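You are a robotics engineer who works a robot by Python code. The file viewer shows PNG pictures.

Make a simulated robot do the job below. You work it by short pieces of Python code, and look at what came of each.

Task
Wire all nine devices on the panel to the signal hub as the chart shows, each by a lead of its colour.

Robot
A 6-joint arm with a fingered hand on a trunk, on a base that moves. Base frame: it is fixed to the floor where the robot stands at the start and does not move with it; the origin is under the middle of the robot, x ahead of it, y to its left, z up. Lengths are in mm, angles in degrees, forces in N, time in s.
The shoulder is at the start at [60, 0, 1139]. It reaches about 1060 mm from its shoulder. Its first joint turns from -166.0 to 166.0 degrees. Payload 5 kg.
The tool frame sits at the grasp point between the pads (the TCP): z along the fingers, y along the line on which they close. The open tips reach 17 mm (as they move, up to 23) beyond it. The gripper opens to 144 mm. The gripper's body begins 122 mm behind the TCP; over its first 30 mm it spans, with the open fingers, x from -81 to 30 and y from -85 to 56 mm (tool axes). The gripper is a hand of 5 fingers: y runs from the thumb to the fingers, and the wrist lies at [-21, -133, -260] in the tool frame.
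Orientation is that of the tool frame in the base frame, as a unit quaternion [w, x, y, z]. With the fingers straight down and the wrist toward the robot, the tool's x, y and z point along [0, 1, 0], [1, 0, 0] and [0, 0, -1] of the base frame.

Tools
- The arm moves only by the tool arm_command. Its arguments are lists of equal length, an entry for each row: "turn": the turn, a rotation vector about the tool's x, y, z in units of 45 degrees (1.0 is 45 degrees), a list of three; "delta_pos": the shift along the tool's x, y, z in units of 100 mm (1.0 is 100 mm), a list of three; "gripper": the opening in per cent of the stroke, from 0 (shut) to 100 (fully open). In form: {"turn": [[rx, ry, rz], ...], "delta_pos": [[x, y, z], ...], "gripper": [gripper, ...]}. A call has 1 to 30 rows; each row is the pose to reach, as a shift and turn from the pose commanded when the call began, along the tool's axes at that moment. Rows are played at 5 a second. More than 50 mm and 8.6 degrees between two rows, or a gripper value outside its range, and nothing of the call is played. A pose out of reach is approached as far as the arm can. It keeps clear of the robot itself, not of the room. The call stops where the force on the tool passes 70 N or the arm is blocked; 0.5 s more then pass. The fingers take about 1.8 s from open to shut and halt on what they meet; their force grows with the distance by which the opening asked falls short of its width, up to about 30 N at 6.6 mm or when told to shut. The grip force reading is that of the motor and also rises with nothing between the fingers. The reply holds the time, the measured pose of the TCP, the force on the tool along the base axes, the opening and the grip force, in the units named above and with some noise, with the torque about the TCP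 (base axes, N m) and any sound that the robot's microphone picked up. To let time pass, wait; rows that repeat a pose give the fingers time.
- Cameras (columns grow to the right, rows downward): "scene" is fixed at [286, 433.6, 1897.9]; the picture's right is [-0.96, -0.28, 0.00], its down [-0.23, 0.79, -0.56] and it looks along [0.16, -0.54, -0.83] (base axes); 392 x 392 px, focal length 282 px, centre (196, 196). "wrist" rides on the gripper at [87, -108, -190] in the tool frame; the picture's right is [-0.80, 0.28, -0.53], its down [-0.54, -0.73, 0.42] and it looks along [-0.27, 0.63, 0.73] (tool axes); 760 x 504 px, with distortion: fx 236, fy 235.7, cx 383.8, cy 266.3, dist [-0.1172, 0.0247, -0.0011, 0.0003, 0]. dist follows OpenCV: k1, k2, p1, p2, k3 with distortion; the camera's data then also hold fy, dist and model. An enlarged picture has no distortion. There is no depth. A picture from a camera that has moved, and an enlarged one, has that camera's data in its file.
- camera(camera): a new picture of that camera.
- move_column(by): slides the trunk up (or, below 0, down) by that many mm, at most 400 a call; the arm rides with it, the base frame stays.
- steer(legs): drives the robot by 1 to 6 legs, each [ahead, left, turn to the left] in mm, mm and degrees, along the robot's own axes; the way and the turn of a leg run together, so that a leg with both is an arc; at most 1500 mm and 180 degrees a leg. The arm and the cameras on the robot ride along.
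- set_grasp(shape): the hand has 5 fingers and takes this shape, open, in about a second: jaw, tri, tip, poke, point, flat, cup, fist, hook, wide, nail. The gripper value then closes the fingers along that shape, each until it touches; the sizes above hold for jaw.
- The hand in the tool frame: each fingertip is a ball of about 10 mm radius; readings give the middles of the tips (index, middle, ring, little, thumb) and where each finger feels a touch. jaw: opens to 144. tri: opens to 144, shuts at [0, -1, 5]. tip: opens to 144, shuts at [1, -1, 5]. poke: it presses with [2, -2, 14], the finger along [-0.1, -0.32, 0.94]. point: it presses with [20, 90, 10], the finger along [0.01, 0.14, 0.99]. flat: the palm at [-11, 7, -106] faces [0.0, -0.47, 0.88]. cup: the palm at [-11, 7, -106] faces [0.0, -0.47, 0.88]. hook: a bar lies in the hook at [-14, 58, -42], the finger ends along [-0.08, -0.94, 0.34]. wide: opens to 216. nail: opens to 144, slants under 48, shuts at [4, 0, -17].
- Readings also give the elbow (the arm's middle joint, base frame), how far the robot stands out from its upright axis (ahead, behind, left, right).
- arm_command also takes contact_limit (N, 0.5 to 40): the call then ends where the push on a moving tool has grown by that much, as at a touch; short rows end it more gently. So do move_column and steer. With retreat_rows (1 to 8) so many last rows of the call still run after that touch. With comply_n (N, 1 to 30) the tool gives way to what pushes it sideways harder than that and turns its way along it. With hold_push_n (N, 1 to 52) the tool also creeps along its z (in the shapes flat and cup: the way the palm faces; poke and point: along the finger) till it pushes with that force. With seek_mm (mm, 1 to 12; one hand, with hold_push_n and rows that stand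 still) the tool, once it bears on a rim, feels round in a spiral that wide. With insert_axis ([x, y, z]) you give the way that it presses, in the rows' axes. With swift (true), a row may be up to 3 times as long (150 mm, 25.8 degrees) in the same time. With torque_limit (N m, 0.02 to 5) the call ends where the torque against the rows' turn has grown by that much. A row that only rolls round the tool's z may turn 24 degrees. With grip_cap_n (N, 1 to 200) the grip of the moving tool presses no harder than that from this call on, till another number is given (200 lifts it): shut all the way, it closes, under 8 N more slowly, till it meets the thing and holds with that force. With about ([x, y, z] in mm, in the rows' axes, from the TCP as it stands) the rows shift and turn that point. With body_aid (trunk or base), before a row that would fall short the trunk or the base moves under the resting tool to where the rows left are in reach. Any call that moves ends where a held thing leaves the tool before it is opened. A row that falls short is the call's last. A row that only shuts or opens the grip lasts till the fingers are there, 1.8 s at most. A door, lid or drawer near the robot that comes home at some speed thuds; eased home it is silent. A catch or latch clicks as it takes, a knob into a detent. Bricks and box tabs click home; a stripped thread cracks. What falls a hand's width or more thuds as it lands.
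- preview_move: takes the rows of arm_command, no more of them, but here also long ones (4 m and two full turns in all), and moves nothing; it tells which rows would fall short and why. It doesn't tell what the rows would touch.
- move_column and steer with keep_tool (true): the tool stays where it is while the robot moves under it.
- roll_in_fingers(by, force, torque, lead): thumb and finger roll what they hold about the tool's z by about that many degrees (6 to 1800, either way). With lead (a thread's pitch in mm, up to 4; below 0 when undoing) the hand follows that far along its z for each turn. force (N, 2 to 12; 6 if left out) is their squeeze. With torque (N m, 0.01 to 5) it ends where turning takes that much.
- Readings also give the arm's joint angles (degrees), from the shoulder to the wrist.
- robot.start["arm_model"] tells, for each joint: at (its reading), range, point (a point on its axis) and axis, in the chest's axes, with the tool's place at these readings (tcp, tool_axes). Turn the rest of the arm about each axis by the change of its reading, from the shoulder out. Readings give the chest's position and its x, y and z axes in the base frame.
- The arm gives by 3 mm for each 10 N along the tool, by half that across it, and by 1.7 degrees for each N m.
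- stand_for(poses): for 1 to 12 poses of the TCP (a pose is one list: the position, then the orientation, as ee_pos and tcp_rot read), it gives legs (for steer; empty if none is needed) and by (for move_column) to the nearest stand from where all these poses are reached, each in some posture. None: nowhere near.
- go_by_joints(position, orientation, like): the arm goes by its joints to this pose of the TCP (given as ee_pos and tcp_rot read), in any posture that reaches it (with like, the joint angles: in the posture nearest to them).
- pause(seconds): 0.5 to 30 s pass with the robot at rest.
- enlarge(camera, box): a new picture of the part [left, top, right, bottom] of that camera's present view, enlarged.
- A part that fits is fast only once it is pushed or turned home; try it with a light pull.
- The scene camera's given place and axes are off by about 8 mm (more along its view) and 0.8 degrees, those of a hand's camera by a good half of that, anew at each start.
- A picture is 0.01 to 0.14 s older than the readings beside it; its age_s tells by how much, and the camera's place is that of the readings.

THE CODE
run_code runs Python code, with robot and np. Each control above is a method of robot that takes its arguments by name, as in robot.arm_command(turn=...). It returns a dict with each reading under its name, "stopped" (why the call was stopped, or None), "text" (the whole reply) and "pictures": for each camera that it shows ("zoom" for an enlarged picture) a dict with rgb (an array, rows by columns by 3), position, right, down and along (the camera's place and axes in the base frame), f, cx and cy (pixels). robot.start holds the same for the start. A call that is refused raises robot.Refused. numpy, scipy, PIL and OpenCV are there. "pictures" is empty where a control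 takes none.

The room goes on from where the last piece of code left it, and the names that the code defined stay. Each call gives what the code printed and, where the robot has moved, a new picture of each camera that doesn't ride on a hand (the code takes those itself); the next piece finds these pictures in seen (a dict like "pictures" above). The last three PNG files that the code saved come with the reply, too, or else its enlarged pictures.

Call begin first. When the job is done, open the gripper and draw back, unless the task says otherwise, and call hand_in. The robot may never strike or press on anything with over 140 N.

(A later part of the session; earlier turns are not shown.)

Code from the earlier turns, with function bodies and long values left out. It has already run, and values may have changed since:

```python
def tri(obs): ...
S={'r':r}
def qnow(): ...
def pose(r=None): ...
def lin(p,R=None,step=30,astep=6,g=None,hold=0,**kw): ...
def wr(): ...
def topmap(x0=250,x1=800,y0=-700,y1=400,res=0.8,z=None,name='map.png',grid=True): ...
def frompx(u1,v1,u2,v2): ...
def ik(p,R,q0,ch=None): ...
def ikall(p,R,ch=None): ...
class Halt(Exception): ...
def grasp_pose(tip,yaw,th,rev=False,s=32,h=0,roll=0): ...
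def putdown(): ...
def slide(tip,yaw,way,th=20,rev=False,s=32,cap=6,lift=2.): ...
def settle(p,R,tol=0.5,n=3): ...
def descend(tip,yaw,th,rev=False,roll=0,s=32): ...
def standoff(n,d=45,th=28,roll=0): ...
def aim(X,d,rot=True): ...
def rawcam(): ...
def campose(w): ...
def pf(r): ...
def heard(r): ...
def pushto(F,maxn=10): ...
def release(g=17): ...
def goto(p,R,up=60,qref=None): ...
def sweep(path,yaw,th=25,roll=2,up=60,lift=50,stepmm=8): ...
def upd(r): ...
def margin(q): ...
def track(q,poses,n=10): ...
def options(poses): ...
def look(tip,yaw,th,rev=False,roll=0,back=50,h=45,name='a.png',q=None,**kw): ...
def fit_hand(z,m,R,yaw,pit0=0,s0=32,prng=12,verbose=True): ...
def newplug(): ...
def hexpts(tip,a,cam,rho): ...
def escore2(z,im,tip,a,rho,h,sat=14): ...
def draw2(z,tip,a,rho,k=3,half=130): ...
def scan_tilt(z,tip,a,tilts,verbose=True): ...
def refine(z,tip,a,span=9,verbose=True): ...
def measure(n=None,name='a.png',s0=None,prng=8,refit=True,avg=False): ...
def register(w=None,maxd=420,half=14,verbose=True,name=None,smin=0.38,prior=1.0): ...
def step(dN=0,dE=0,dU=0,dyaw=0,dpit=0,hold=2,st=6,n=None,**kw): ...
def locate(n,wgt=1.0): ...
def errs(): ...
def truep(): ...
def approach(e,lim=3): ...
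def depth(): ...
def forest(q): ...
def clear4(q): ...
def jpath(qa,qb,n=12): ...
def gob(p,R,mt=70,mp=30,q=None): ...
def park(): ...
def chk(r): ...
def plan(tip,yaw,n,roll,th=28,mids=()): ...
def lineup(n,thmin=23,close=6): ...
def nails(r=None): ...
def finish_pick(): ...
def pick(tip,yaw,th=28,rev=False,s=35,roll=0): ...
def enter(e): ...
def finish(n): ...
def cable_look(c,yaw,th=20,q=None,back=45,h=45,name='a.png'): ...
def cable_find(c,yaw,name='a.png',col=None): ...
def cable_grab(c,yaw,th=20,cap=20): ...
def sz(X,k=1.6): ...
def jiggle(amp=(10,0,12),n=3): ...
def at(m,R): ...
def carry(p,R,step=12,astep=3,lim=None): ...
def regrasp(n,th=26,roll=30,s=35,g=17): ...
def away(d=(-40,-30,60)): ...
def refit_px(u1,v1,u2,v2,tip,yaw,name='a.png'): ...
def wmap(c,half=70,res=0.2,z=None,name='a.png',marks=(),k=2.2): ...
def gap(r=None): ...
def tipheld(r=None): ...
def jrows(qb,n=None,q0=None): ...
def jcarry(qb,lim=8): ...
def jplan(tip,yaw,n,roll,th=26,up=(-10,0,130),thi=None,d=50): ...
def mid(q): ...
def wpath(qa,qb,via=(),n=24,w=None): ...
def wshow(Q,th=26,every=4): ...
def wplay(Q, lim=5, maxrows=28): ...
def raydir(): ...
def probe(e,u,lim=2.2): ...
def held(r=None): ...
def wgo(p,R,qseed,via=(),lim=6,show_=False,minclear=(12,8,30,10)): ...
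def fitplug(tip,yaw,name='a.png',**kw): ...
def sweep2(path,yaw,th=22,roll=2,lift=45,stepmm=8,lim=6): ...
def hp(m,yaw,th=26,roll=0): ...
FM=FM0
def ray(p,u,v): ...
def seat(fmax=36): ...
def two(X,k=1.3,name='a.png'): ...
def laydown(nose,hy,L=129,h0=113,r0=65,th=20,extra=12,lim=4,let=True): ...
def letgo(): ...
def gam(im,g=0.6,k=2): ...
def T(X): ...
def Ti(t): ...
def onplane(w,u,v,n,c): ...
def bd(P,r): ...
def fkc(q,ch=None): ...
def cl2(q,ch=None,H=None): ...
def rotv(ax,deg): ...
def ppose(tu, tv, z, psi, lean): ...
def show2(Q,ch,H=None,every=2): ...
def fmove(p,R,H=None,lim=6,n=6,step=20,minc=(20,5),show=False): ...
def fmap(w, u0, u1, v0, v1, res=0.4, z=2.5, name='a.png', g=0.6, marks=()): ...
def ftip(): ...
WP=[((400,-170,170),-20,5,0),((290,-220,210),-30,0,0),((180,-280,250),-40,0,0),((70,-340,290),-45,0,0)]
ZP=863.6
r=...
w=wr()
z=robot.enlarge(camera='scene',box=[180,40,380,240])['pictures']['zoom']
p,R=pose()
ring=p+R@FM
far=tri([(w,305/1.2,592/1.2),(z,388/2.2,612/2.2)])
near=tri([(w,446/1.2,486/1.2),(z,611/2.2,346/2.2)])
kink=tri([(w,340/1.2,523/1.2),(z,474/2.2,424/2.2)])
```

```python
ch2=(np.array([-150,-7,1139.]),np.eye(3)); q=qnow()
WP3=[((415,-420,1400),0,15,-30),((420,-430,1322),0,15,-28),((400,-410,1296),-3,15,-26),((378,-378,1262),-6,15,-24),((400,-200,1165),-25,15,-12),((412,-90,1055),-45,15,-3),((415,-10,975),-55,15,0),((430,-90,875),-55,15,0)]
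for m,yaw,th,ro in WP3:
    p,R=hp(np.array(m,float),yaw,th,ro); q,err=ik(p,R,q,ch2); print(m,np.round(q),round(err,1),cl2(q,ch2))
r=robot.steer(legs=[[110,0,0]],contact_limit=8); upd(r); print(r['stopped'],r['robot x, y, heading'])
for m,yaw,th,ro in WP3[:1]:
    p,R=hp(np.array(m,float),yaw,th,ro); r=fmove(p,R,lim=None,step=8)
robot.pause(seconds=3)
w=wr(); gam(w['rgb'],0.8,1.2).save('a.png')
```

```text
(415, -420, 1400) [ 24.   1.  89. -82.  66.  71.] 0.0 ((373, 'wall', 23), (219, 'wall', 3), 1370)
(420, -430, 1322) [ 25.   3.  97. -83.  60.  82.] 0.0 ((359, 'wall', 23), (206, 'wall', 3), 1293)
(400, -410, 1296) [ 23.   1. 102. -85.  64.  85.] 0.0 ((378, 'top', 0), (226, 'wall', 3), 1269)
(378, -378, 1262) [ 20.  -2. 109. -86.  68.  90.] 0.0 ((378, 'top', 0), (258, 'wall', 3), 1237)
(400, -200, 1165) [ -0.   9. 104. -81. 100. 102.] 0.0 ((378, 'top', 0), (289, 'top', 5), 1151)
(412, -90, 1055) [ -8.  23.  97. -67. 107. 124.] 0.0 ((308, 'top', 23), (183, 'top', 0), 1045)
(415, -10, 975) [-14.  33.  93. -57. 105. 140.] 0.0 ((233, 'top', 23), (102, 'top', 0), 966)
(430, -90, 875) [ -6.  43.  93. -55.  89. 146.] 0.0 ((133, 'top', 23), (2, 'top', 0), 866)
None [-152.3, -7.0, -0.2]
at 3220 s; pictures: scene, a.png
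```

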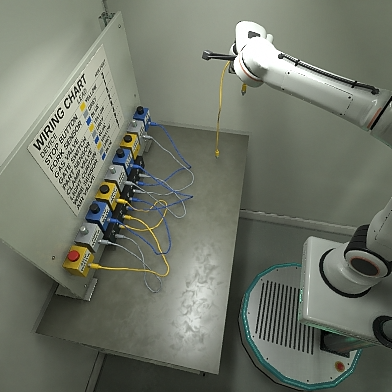

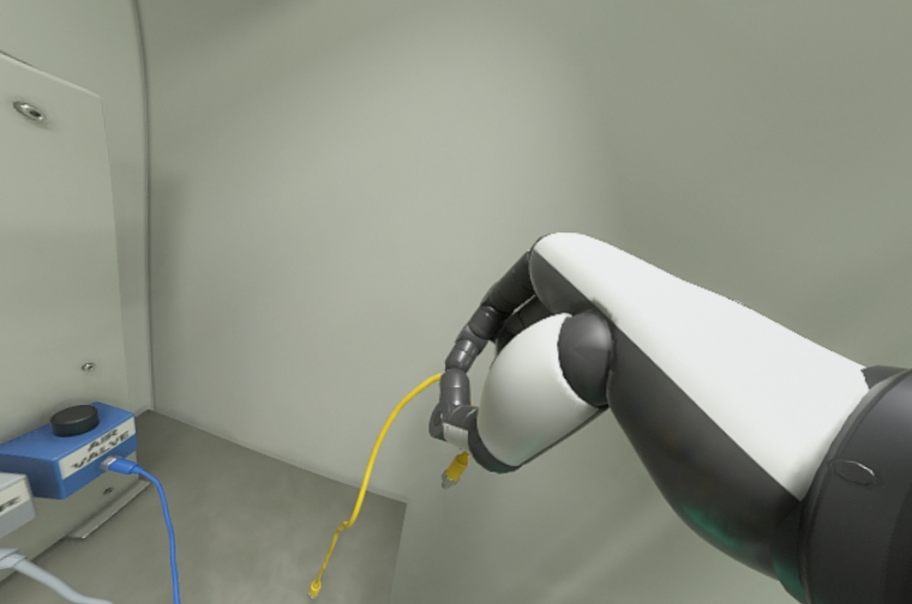

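```python
for m,yaw,th,ro in [((420,-430,1322),0,15,-28),((418,-427,1308),0,15,-28),((385,-380,1294),-3,15,-26),((365,-335,1262),-6,15,-24),((385,-270,1215),-15,15,-18)]:
    p,R=hp(np.array(m,float),yaw,th,ro); r=fmove(p,R,lim=None,step=7)
w=wr(); gam(w['rgb'],0.8,1.2).save('a.png')
z=robot.enlarge(camera='scene',box=[130,70,300,240])['pictures']['zoom']; gam(z['rgb'],0.9,2).save('b.png')
```

```text
at 3236 s; pictures: scene, a.png, b.png
```

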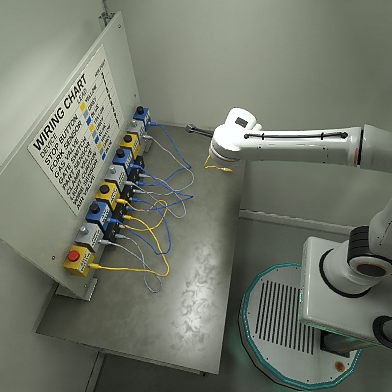

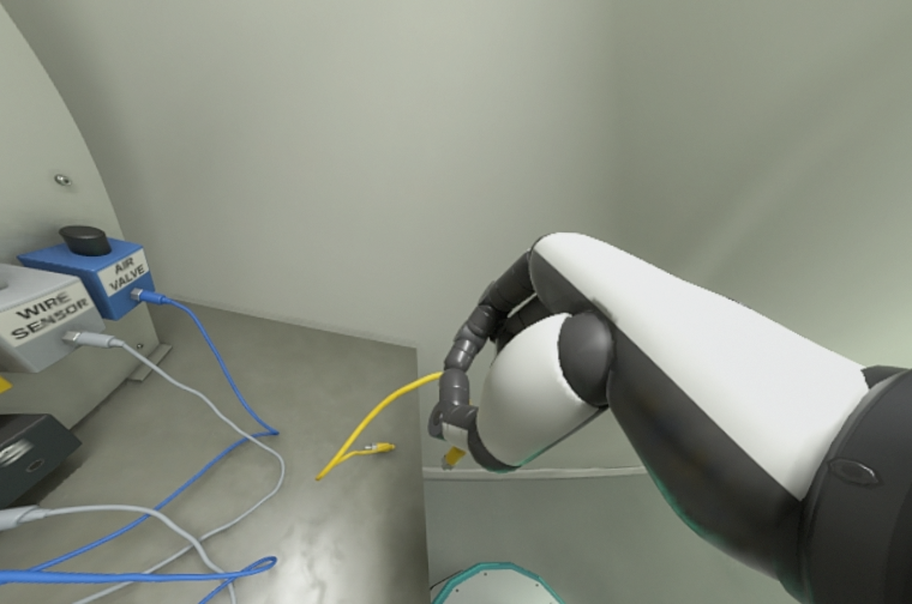

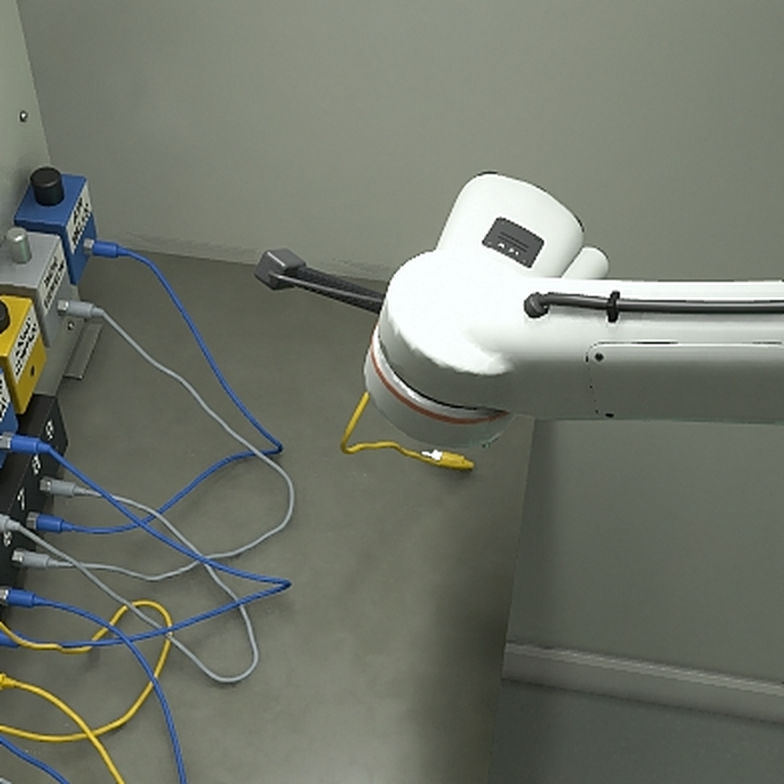

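```python
for m,yaw,th,ro in [((410,-150,1130),-30,15,-10),((425,-30,1050),-45,15,-3),((430,70,990),-55,15,0)]:
    p,R=hp(np.array(m,float),yaw,th,ro); r=fmove(p,R,lim=None,step=8)
print(qnow())
w=wr(); gam(w['rgb'],0.8,1.2).save('a.png')
z=robot.enlarge(camera='scene',box=[130,130,280,280])['pictures']['zoom']; gam(z['rgb'],0.9,2).save('b.png')
```

```text
[-21.1  37.8  82.8 -58.3 114.9 138. ]
at 3250 s; pictures: scene, a.png, b.png
```

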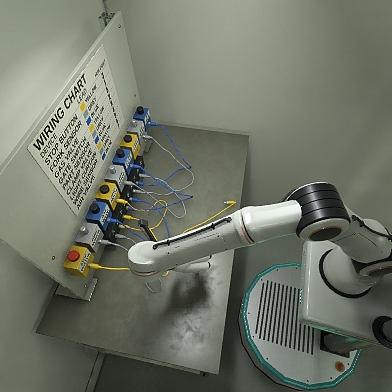

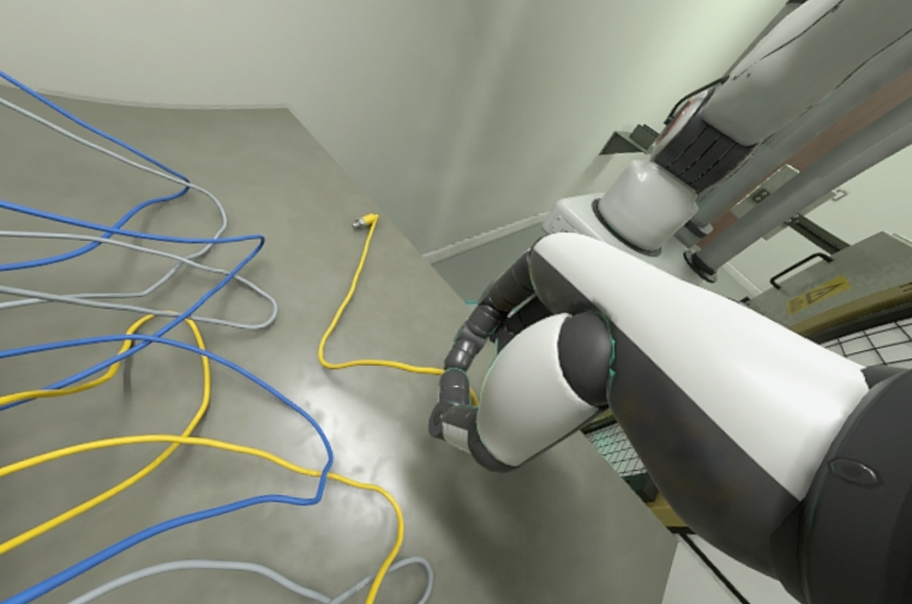

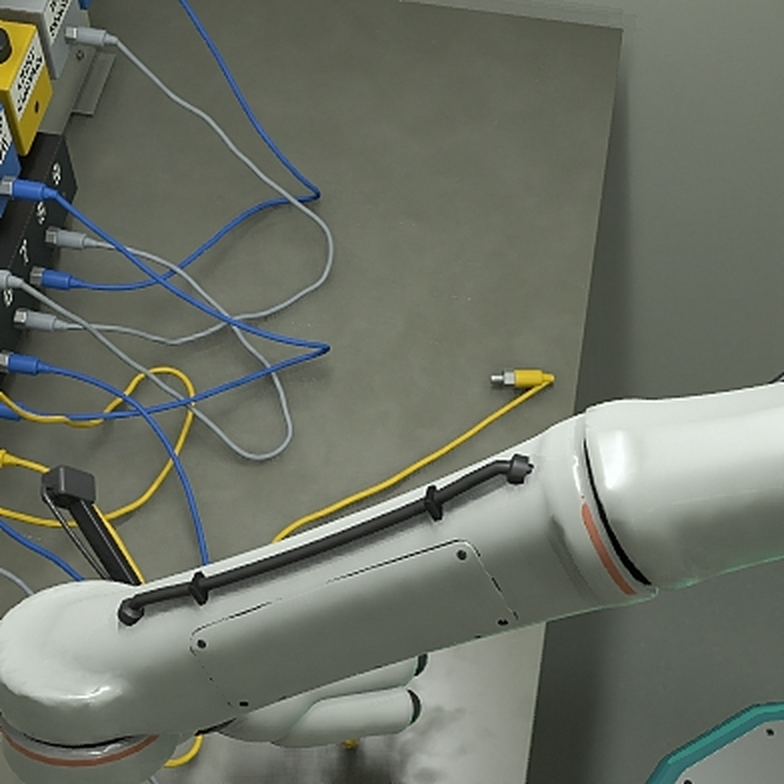

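```python
for m,yaw,th,ro in [((455,130,1010),-45,15,0),((460,190,1010),-45,15,0)]:
    p,R=hp(np.array(m,float),yaw,th,ro); r=fmove(p,R,lim=None,step=8)
print(qnow())
w=wr(); gam(w['rgb'],0.8,1.2).save('a.png')
_=fmap(w,-80,300,250,900,res=0.7,z=863,name='b.png',g=0.9)
```

```text
[-31.1  46.2  65.2 -66.3 127.9 127. ]
at 3254 s; pictures: scene, a.png, b.png
```

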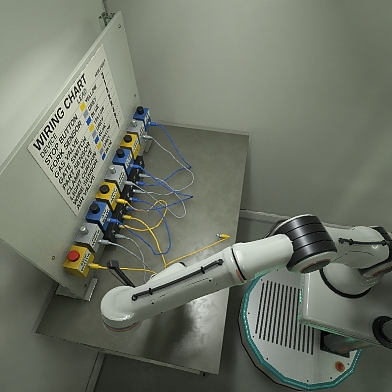

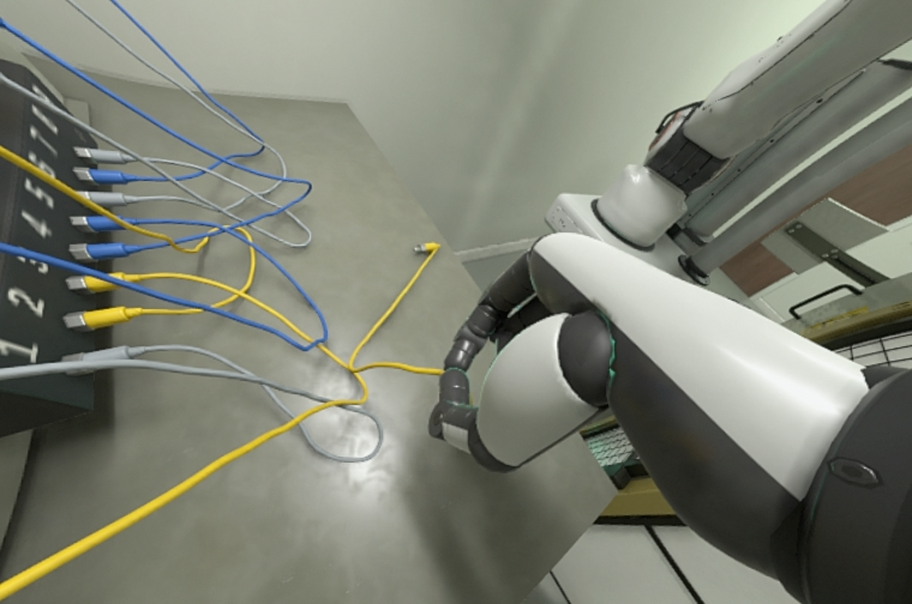

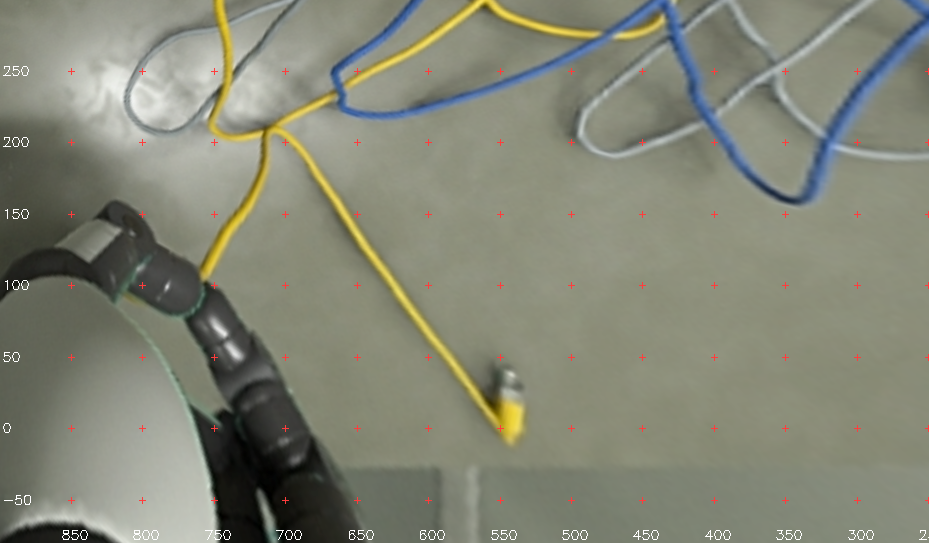

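```python
for m,yaw,th,ro in [((450,170,1010),-20,15,0),((445,130,1010),0,15,0)]:
    p,R=hp(np.array(m,float),yaw,th,ro); r=fmove(p,R,lim=None,step=8)
print(qnow())
w=wr(); gam(w['rgb'],0.8,1.2).save('a.png')
_=fmap(w,-80,350,250,900,res=0.7,z=863,name='b.png',g=0.9)
```

```text
[-30.9  22.4 103.9 -65.2  82.5 122.7]
at 3260 s; pictures: scene, a.png, b.png
```

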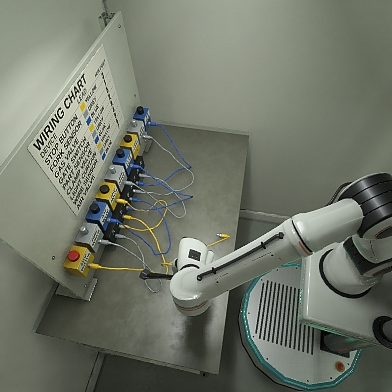

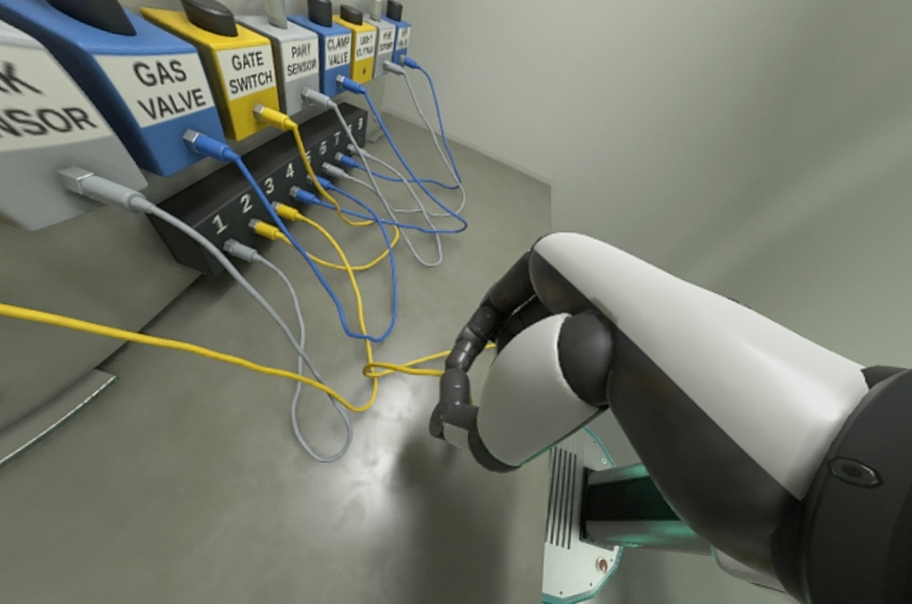

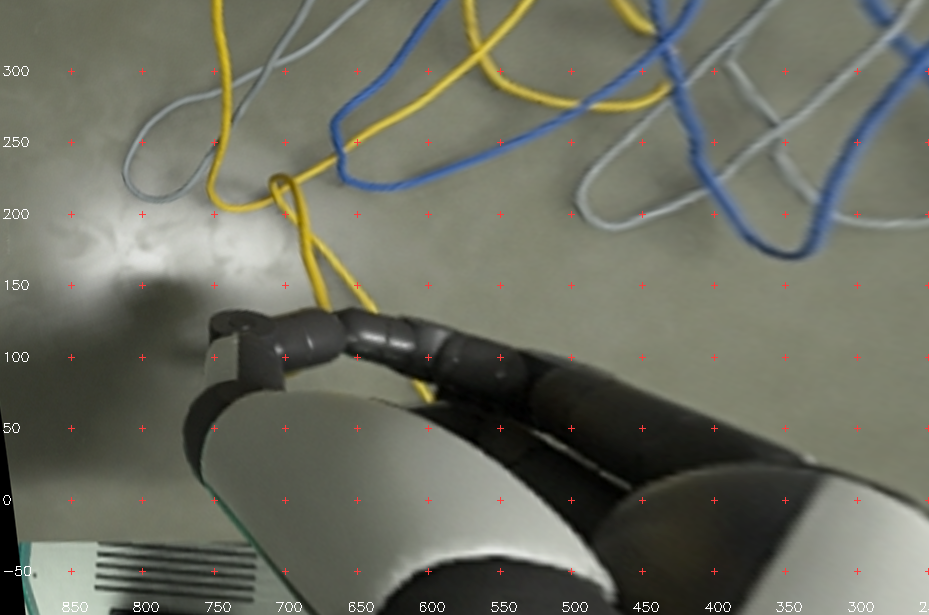

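```python
for m,yaw,th,ro in [((430,20,1150),0,15,-12),((400,-70,1290),0,15,-25),((400,-100,1360),0,15,-30),((345,-320,1350),0,15,-30)]:
    p,R=hp(np.array(m,float),yaw,th,ro); r=fmove(p,R,lim=None,step=9)
robot.pause(seconds=3)
w=wr(); gam(w['rgb'],0.8,1.2).save('a.png')
z=robot.enlarge(camera='scene',box=[150,70,320,240])['pictures']['zoom']; gam(z['rgb'],0.9,2).save('b.png')
```

```text
at 3282 s; pictures: scene, a.png, b.png
```

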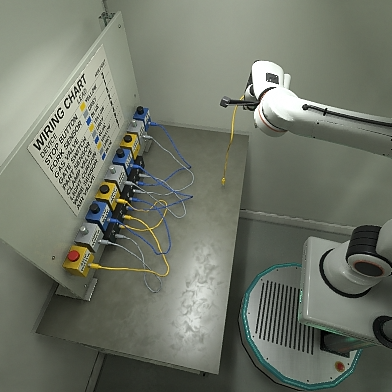

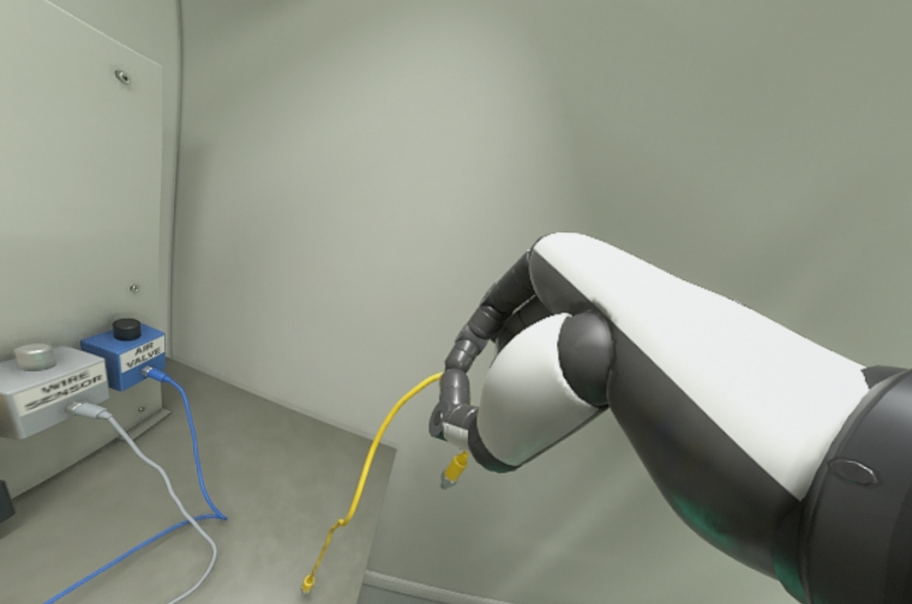

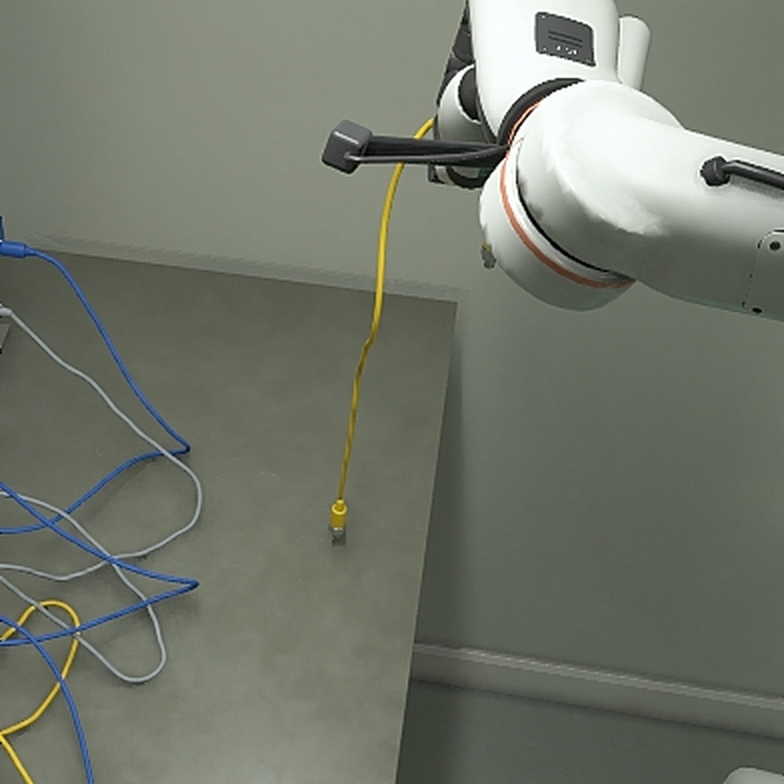

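```python
for pos in ([400,-320],[400,100]):
  for bx in (-150,-90):
    ch2=(np.array([bx,-7,1139.]),np.eye(3)); out=[]
    for yaw in list(range(-180,180,20)):
        p,R=grasp_pose(np.r_[pos,ZP],yaw,26,s=36)
        qs=ikall(p,R,ch2)
        out.append('%d:%s'%(yaw,max([int(margin(q)) for q in qs]) if qs else '-'))
    print(pos,bx,' '.join(out))
```

```text
[400, -320] -150 -180:- -160:- -140:- -120:19 -100:16 -80:15 -60:13 -40:29 -20:18 0:13 20:14 40:22 60:34 80:49 100:66 120:56 140:37 160:-
[400, -320] -90 -180:25 -160:23 -140:27 -120:8 -100:9 -80:9 -60:15 -40:18 -20:9 0:4 20:7 40:15 60:27 80:42 100:57 120:52 140:51 160:38
[400, 100] -150 -180:49 -160:48 -140:40 -120:35 -100:28 -80:12 -60:5 -40:6 -20:7 0:18 20:7 40:0 60:0 80:6 100:17 120:30 140:44 160:53
[400, 100] -90 -180:47 -160:43 -140:39 -120:32 -100:22 -80:9 -60:- -40:0 -20:6 0:10 20:- 40:- 60:- 80:- 100:7 120:19 140:33 160:45
at 3282 s; pictures: none, as the robot has not moved
```

```python
for m,yaw,th,ro in [((345,-345,1322),0,15,-28),((347,-342,1308),0,15,-28),((378,-298,1294),-3,15,-26),((405,-255,1262),-8,15,-24),((420,-190,1215),-18,15,-18),((425,-100,1130),-35,15,-10)]:
    p,R=hp(np.array(m,float),yaw,th,ro); r=fmove(p,R,lim=None,step=7)
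w=wr(); gam(w['rgb'],0.8,1.2).save('a.png')
_=fmap(w,-80,350,100,800,res=0.7,z=863,name='b.png',g=0.9)
```

```text
at 3300 s; pictures: scene, a.png, b.png
```

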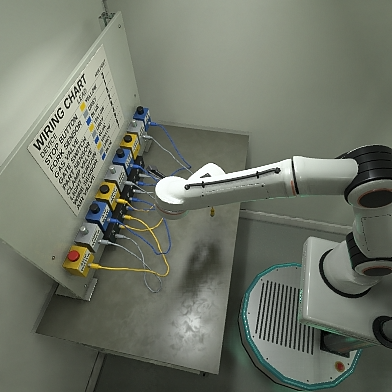

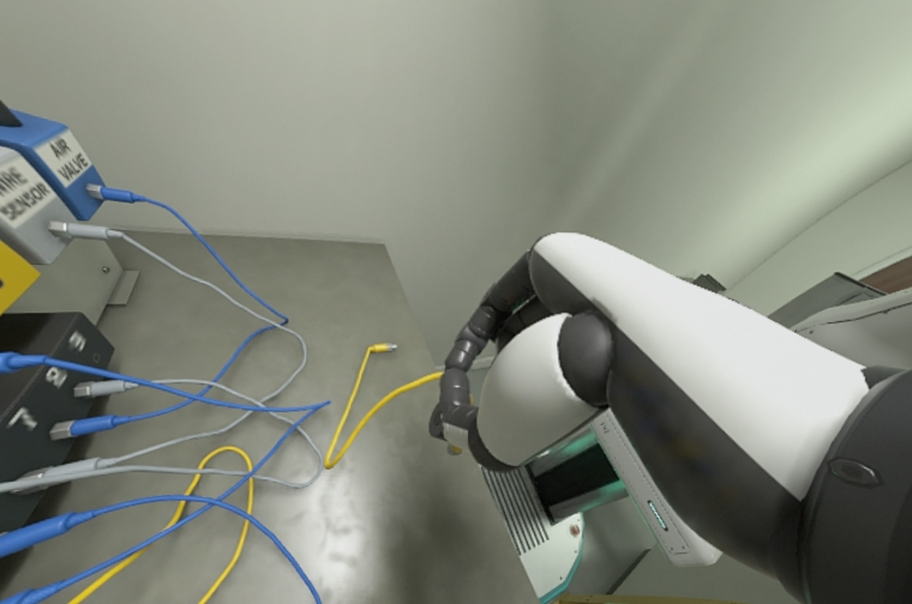

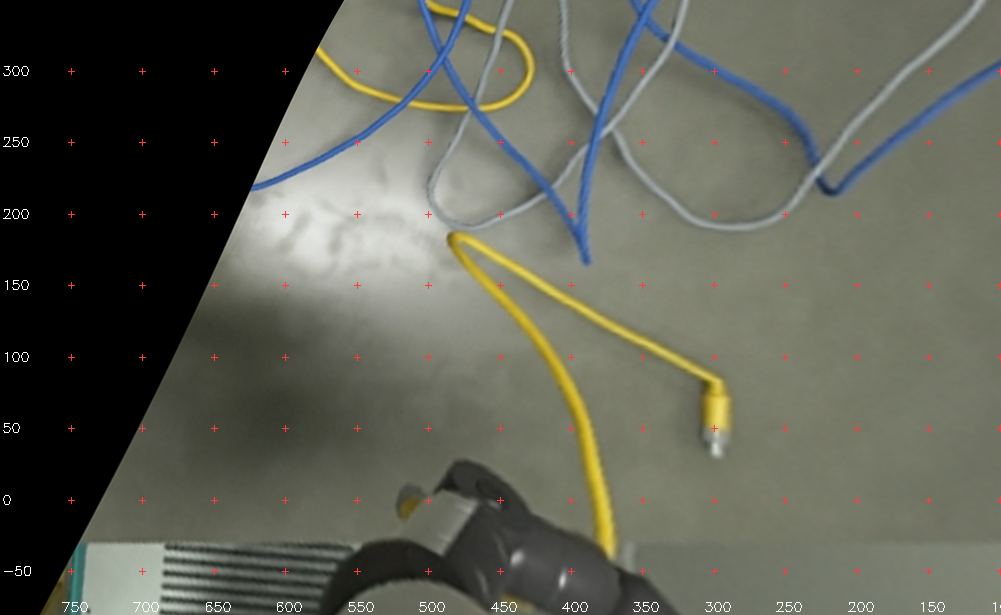

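```python
for m,yaw,th,ro in [((420,-20,1040),-50,18,-3),((410,10,985),-60,20,0)]:
    p,R=hp(np.array(m,float),yaw,th,ro); r=fmove(p,R,lim=None,step=7)
robot.pause(seconds=1.5); print(qnow())
w=wr(); gam(w['rgb'],0.8,1.2).save('a.png')
z=robot.enlarge(camera='scene',box=[130,170,270,310])['pictures']['zoom']; gam(z['rgb'],0.9,2).save('b.png')
```

```text
[-17.3  33.9  91.1 -58.8 109.1 146.5]
at 3309 s; pictures: scene, a.png, b.png
```

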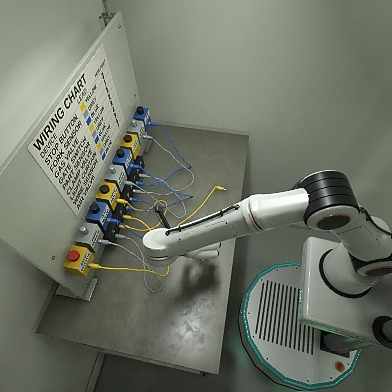

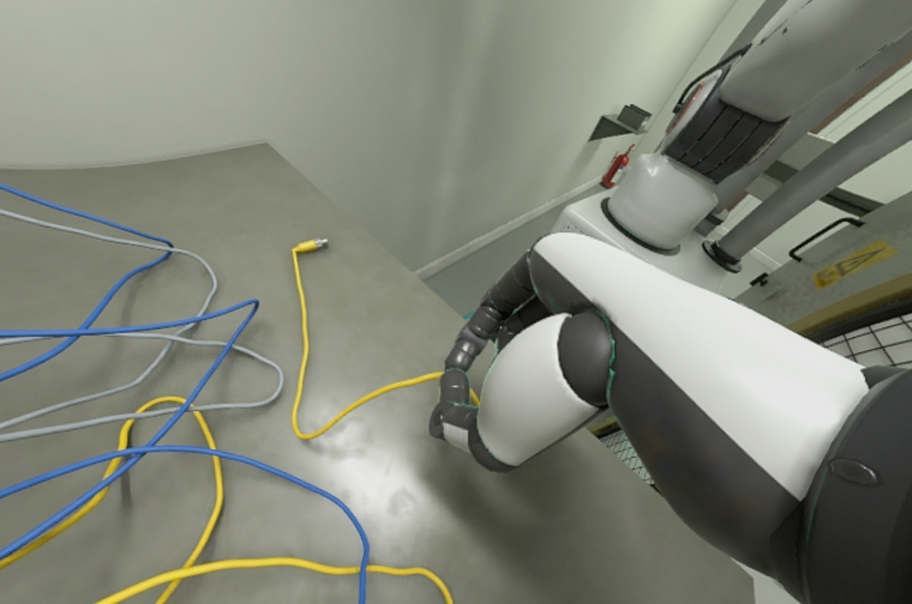

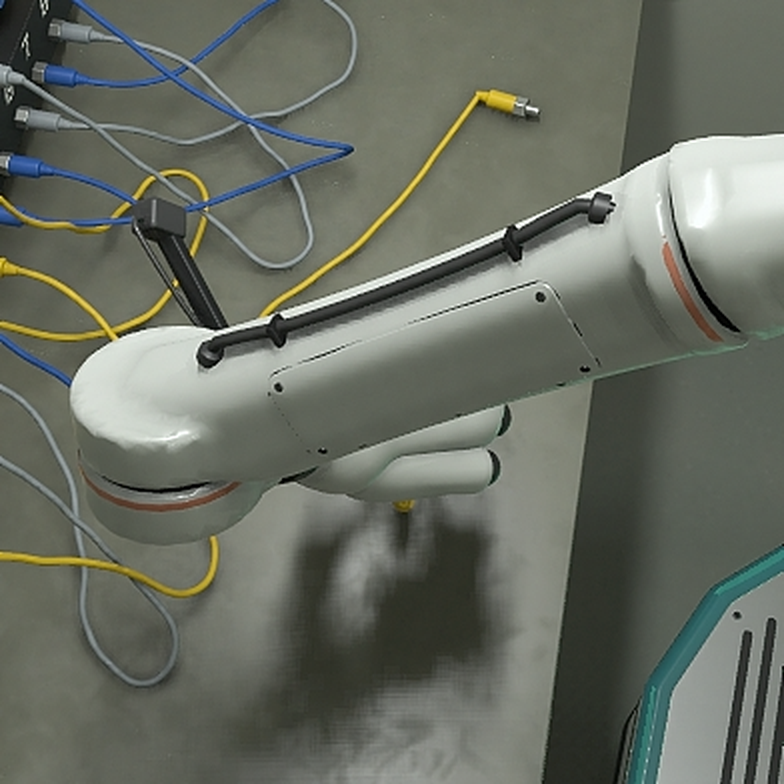

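```python
for m,yaw,th,ro in [((395,75,990),-62,20,0),((395,75,962),-62,20,0),((405,55,943),-62,20,0),((418,28,918),-62,20,0),((428,5,894),-62,20,0),((434,-10,878),-62,20,0)]:
    p,R=hp(np.array(m,float),yaw,th,ro); r=lin(p,R,step=6,contact_limit=4)
    if r['stopped']: print(m,r['stopped']); break
print(qnow(),pose()[0])
w=wr(); gam(w['rgb'],0.8,1.2).save('a.png')
z=robot.enlarge(camera='scene',box=[130,170,270,310])['pictures']['zoom']; gam(z['rgb'],0.9,2).save('b.png')
```

```text
[-14.5  47.3  85.9 -54.5  98.9 153.8] [435.1 -12.2 859.3]
at 3321 s; pictures: scene, a.png, b.png
```

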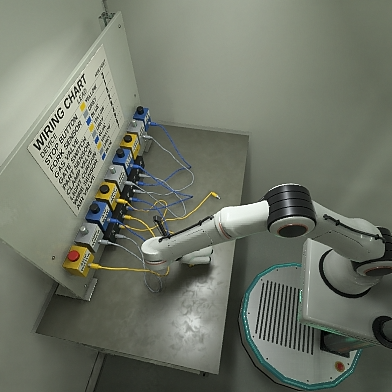

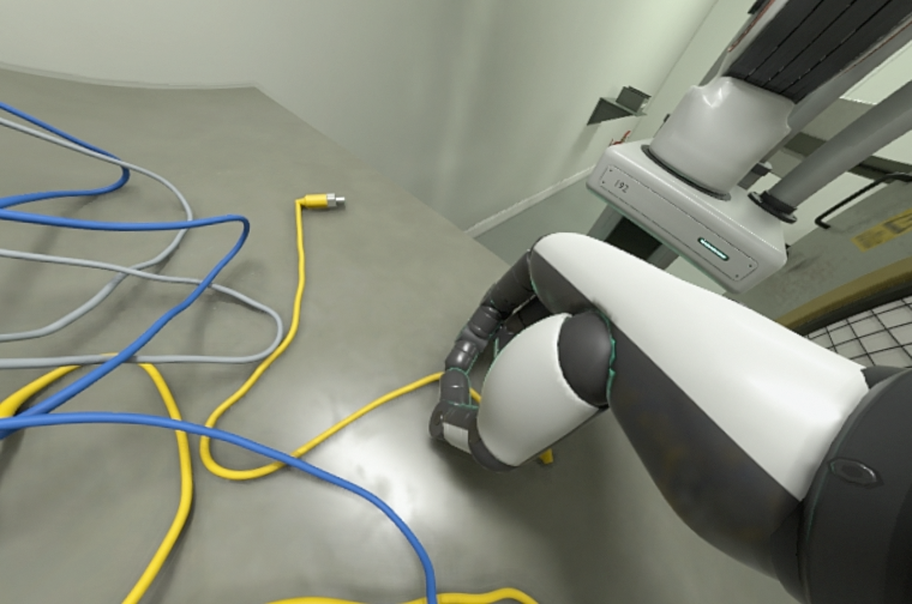

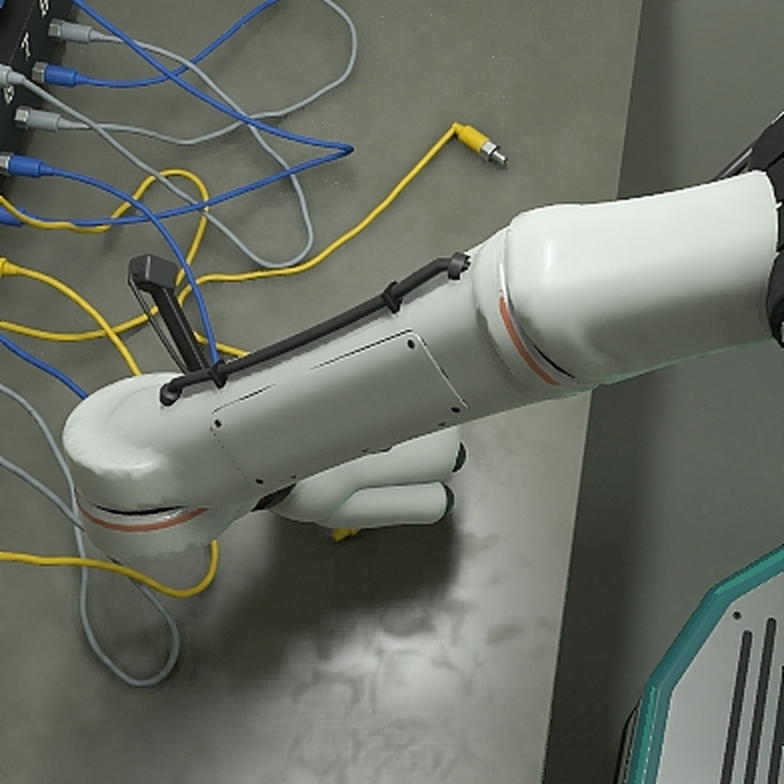

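```python
letgo()
p,R=pose(); lin(p+[-20,0,90],R)
park()
topmap()
```

```text
at 3329 s; pictures: scene, map.png
```

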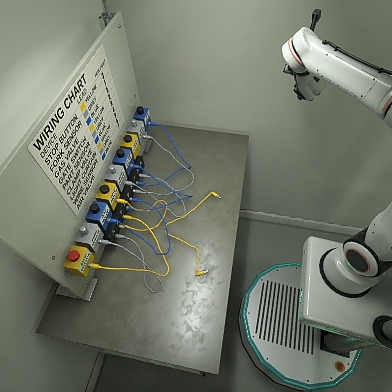

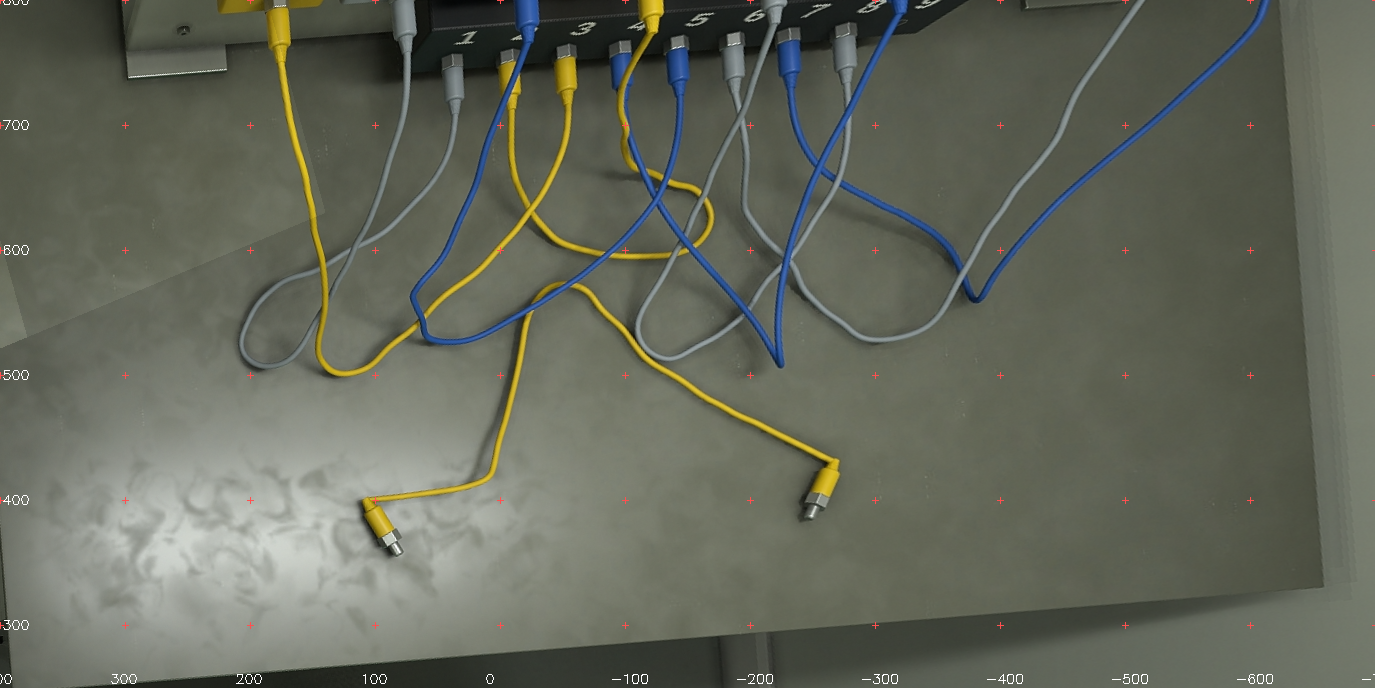

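```python
r=robot.steer(legs=[[66,8,0]]); upd(r); print(r['stopped'],r['robot x, y, heading'])
tip,yaw=frompx(806,519,837,461); print(tip,yaw)
p,R=grasp_pose(tip,yaw,26,s=36); qs0=ikall(p,R); print(qs0,[margin(q) for q in qs0])
p1,R1=hp(np.array([410,-450,895.]),120,26); qs1=ikall(p1,R1); print(qs1,[clear4(q) for q in qs1])
ps,Rs=standoff(9,70,26,28); ps=ps+np.array([0,35,15]); qb_list=ikall(ps,Rs); print(qb_list)
for qa in qs1:
    for qb in qb_list:
        print('---',np.round(qa),np.round(qb))
        try:
            Q=wpath(qa,qb,[np.array([440,-370,1040.]),np.array([540,-260,1070.])],n=24)
            wshow(Q)
        except Exception as e: print('err',e)
```

```text
None [-83.1, 5.1, -0.4]
[ 384.19 -244.47  863.6 ] 151.87626461671127
[array([  42.06,   55.92,   72.77, -117.36, -103.93,  105.65]), array([  42.07,   55.93,   72.74,   -2.57,  103.96, -139.55])] [46.64175385498021, 32.454383658830864]
[array([  58.77,   69.3 ,   43.76,    1.02,  111.96, -123.99]), array([  58.76,   69.28,   43.81, -105.91, -111.93,  129.06])] [(24, 260, -16, 115), (24, 260, -15, 115)]
[array([24.04, 34.93, 91.14, -9.26, 35.09, 66.81])]
--- [  59.   69.   44.    1.  112. -124.] [24. 35. 91. -9. 35. 67.]
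[  59   69   44    1  112 -124] [ 410 -450  895] yaw 119 pitch 0 roll 0 (24, 260, -16, 115) 42
[ 54  53  59  -1  99 -92] [ 424 -412  964] yaw 102 pitch 2 roll 17 (89, 246, 47, 86) 57
[ 49  38  73  -2  86 -60] [ 439 -374 1033] yaw 81 pitch -3 roll 26 (155, 230, 124, 90) 71
[ 41  29  82  -4  74 -29] [ 487 -318 1054] yaw 63 pitch -8 roll 28 (176, 189, 211, 68) 65
[32 22 90 -6 61  3] [ 540 -260 1070] yaw 45 pitch -9 roll 24 (193, 154, 275, 76) 57
[28 28 91 -8 48 35] [ 593 -254 1010] yaw 24 pitch -6 roll 25 (133, 131, 296, 24) 56
[24 35 91 -9 35 67] [ 645 -248  950] yaw 4 pitch 0 roll 27 (72, 91, 306, 6) 56
min [ 24  91 -16   1] 41.76261782719978
--- [  59.   69.   44. -106. -112.  129.] [24. 35. 91. -9. 35. 67.]
[  59   69   44 -106 -112  129] [ 410 -450  895] yaw 120 pitch 0 roll 0 (24, 260, -15, 115) 42
[ 65  47  83 -90 -87 119] [ 424 -412  964] yaw 88 pitch 9 roll -12 (88, 280, 60, 115) 53
[ 63  24 114 -74 -63 108] [ 439 -374 1033] yaw 60 pitch 12 roll -14 (155, 284, 168, 131) 33
[ 49  12 127 -58 -38  98] [ 487 -318 1054] yaw 44 pitch 11 roll -12 (178, 238, 237, 102) 20
[ 33   7 127 -41 -14  88] [ 540 -260 1070] yaw 33 pitch 10 roll -7 (199, 186, 303, 84) 20
[ 25  19 112 -25  11  77] [ 593 -254 1010] yaw 18 pitch 5 roll 8 (138, 139, 317, 14) 35
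[24 35 91 -9 35 67] [ 645 -248  950] yaw 4 pitch 0 roll 27 (72, 91, 306, 6) 56
min [ 24  91 -15   2] 19.080070506845175
at 3330 s; pictures: scene
```

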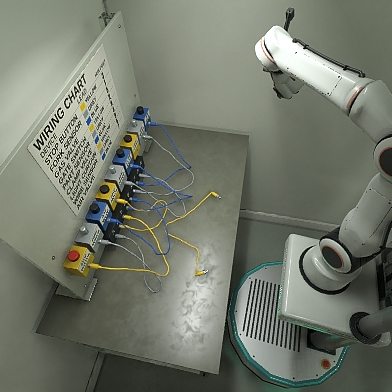

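```python
p,R=grasp_pose(tip,yaw,26,s=36)
for qa in ikall(p+[0,0,80],R):
  for m,yw,ro in [((440,-430,930),10,20),((440,-430,930),-20,15)]:
    p1,R1=hp(np.array(m,float),yw,26,ro)
    for q1 in ikall(p1,R1):
        print('---',np.round(qa),np.round(q1),m,yw)
        try:
            Q=wpath(qa,q1,[np.array([420,-270,990.])],n=24); wshow(Q,every=6)
        except Exception as e: print('err',e)
```

```text
--- [  42.   49.   73.   -7.  112. -140.] [ 51.  28. 107.  21.  23.  13.] (440, -430, 930) 10
[  42   49   73   -7  112 -140] [ 416 -261  951] yaw 151 pitch 0 roll 0 (80, 206, 164, 79) 32
[  43   37   83    0   90 -102] [ 422 -282  985] yaw 123 pitch -2 roll 16 (111, 217, 189, 65) 64
[ 47  33  90   7  67 -64] [ 428 -331  967] yaw 86 pitch -6 roll 22 (91, 237, 183, 76) 57
[ 50  29  99  14  45 -25] [ 434 -381  949] yaw 47 pitch -7 roll 21 (72, 271, 162, 104) 48
[ 51  28 107  21  23  13] [ 440 -430  930] yaw 9 pitch 0 roll 19 (54, 309, 146, 151) 40
min [ 54 206 146  65] 31.808841282411777
--- [  42.   49.   73.   -7.  112. -140.] [  51.   28.  107. -148.  -23. -156.] (440, -430, 930) 10
[  42   49   73   -7  112 -140] [ 416 -261  951] yaw 151 pitch 0 roll 0 (80, 206, 164, 79) 32
[  18   27   99  -42   78 -144] [ 422 -282  985] yaw -140 pitch 0 roll 40 (98, 200, 348, 97) 28
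[  19   18  125  -77   45 -148] [ 428 -331  967] yaw -82 pitch 18 roll 36 (58, 279, 322, 124) 22
[  39   17  129 -112   11 -152] [ 434 -381  948] yaw -37 pitch 16 roll 28 (48, 292, 233, 128) 18
[  51   28  107 -148  -23 -156] [ 440 -430  930] yaw 9 pitch 0 roll 20 (54, 309, 146, 151) 16
min [ 48 188 146  51] 16.23036782825551
--- [  42.   49.   73.   -7.  112. -140.] [ 41.  25. 113. 137. -22. -51.] (440, -430, 930) -20
[  42   49   73   -7  112 -140] [ 416 -261  951] yaw 151 pitch 0 roll 0 (80, 206, 164, 79) 32
[  52   30  100   29   78 -118] [ 422 -282  985] yaw 109 pitch -6 roll -5 (115, 259, 182, 99) 47
[ 55  22 118  65  45 -96] [ 428 -331  967] yaw 63 pitch 0 roll -3 (97, 275, 213, 108) 29
[ 48  19 123 101  11 -73] [ 434 -381  949] yaw 21 pitch 2 roll 4 (77, 305, 203, 142) 24
[ 41  25 113 137 -22 -51] [ 440 -430  930] yaw -19 pitch 0 roll 14 (56, 287, 171, 129) 27
min [ 56 206 162  77] 23.518916270568056
--- [  42.   49.   73.   -7.  112. -140.] [ 41.  25. 113. -54.  22. 118.] (440, -430, 930) -20
[  42   49   73   -7  112 -140] [ 416 -261  951] yaw 151 pitch 0 roll 0 (80, 206, 164, 79) 32
[ 35  37  80 -18  90 -76] [ 422 -282  985] yaw 116 pitch -6 roll 38 (101, 209, 241, 53) 67
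[ 34  31  90 -30  67 -11] [ 428 -331  967] yaw 71 pitch -30 roll 33 (85, 229, 221, 62) 57
[ 36  25 104 -42  45  53] [ 434 -381  949] yaw 16 pitch -27 roll 12 (74, 225, 208, 120) 43
[ 41  25 113 -54  22 118] [ 440 -430  930] yaw -20 pitch 0 roll 14 (56, 287, 171, 129) 34
min [ 56 199 164  53] 31.808841282411777
--- [  42.   49.   73. -113. -112.  113.] [ 51.  28. 107.  21.  23.  13.] (440, -430, 930) 10
[  42   49   73 -113 -112  113] [ 416 -261  951] yaw 151 pitch 0 roll 0 (80, 206, 164, 79) 51
[ 59  29 114 -80 -78  88] [ 422 -282  985] yaw 92 pitch -2 roll -23 (101, 281, 208, 125) 33
[ 54  17 132 -46 -44  63] [ 428 -331  967] yaw 53 pitch -6 roll -19 (86, 290, 238, 125) 15
[ 45  17 126 -13 -11  38] [ 434 -381  949] yaw 29 pitch -10 roll -6 (78, 294, 207, 129) 21
[ 51  28 107  21  23  13] [ 440 -430  930] yaw 9 pitch 0 roll 19 (54, 309, 146, 151) 40
min [ 54 206 144  77] 14.202287824625444
--- [  42.   49.   73. -113. -112.  113.] [  51.   28.  107. -148.  -23. -156.] (440, -430, 930) 10
[  42   49   73 -113 -112  113] [ 416 -261  951] yaw 151 pitch 0 roll 0 (80, 206, 164, 79) 51
[  44   28   95 -122  -90   46] [ 422 -282  985] yaw -167 pitch -42 roll 6 (113, 269, 219, 113) 42
[  48   23  107 -131  -67  -21] [ 428 -331  967] yaw -91 pitch -41 roll 39 (80, 296, 205, 129) 33
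[  51   24  109 -139  -45  -88] [ 434 -381  948] yaw -42 pitch -7 roll 56 (53, 293, 183, 125) 25
[  51   28  107 -148  -23 -156] [ 440 -430  930] yaw 9 pitch 0 roll 20 (54, 309, 146, 151) 16
min [ 50 206 146  79] 16.370959691991516
--- [  42.   49.   73. -113. -112.  113.] [ 41.  25. 113. 137. -22. -51.] (440, -430, 930) -20
[  42   49   73 -113 -112  113] [ 416 -261  951] yaw 151 pitch 0 roll 0 (80, 206, 164, 79) 51
[ 63  32 126 -51 -89  72] [ 422 -282  985] yaw 78 pitch 3 roll -38 (87, 298, 263, 147) 21
[ 42  19 144  12 -67  31] [ 428 -331  967] yaw 34 pitch -10 roll -35 (72, 301, 270, 135) 3
[ 29  20 129  75 -45 -10] [ 434 -381  949] yaw 5 pitch -15 roll -20 (67, 277, 237, 138) 18
[ 41  25 113 137 -22 -51] [ 440 -430  930] yaw -19 pitch 0 roll 14 (56, 287, 171, 129) 27
min [ 56 206 132  79] 2.9524851333513595
--- [  42.   49.   73. -113. -112.  113.] [ 41.  25. 113. -54.  22. 118.] (440, -430, 930) -20
[  42   49   73 -113 -112  113] [ 416 -261  951] yaw 151 pitch 0 roll 0 (80, 206, 164, 79) 51
[ 55  31 103 -99 -78 114] [ 422 -282  985] yaw 96 pitch 4 roll -6 (115, 263, 176, 112) 44
[ 57  22 121 -84 -45 115] [ 428 -331  967] yaw 50 pitch 9 roll 0 (94, 288, 213, 121) 26
[ 49  19 124 -69 -11 117] [ 434 -381  949] yaw 14 pitch 6 roll 8 (75, 310, 207, 150) 23
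[ 41  25 113 -54  22 118] [ 440 -430  930] yaw -20 pitch 0 roll 14 (56, 287, 171, 129) 34
min [ 56 206 151  72] 22.33677780882502
at 3330 s; pictures: none, as the robot has not moved
```

```python
t2,y2=look(tip,yaw,26,q=qs0[1])
print(t2,y2,S['score'],qnow())
```

```text
look [ 384.19 -244.47  863.6 ] 151.9 -> [ 383.42 -239.71  863.6 ] 152.4 0.64 [  41.1   59.3   59.1   -8.2  116.1 -139.7]
[ 383.42 -239.71  863.6 ] 152.39262391293326 0.6353235573169306 [  41.1   59.3   59.1   -8.2  116.1 -139.7]
at 3340 s; pictures: scene, a.png
```

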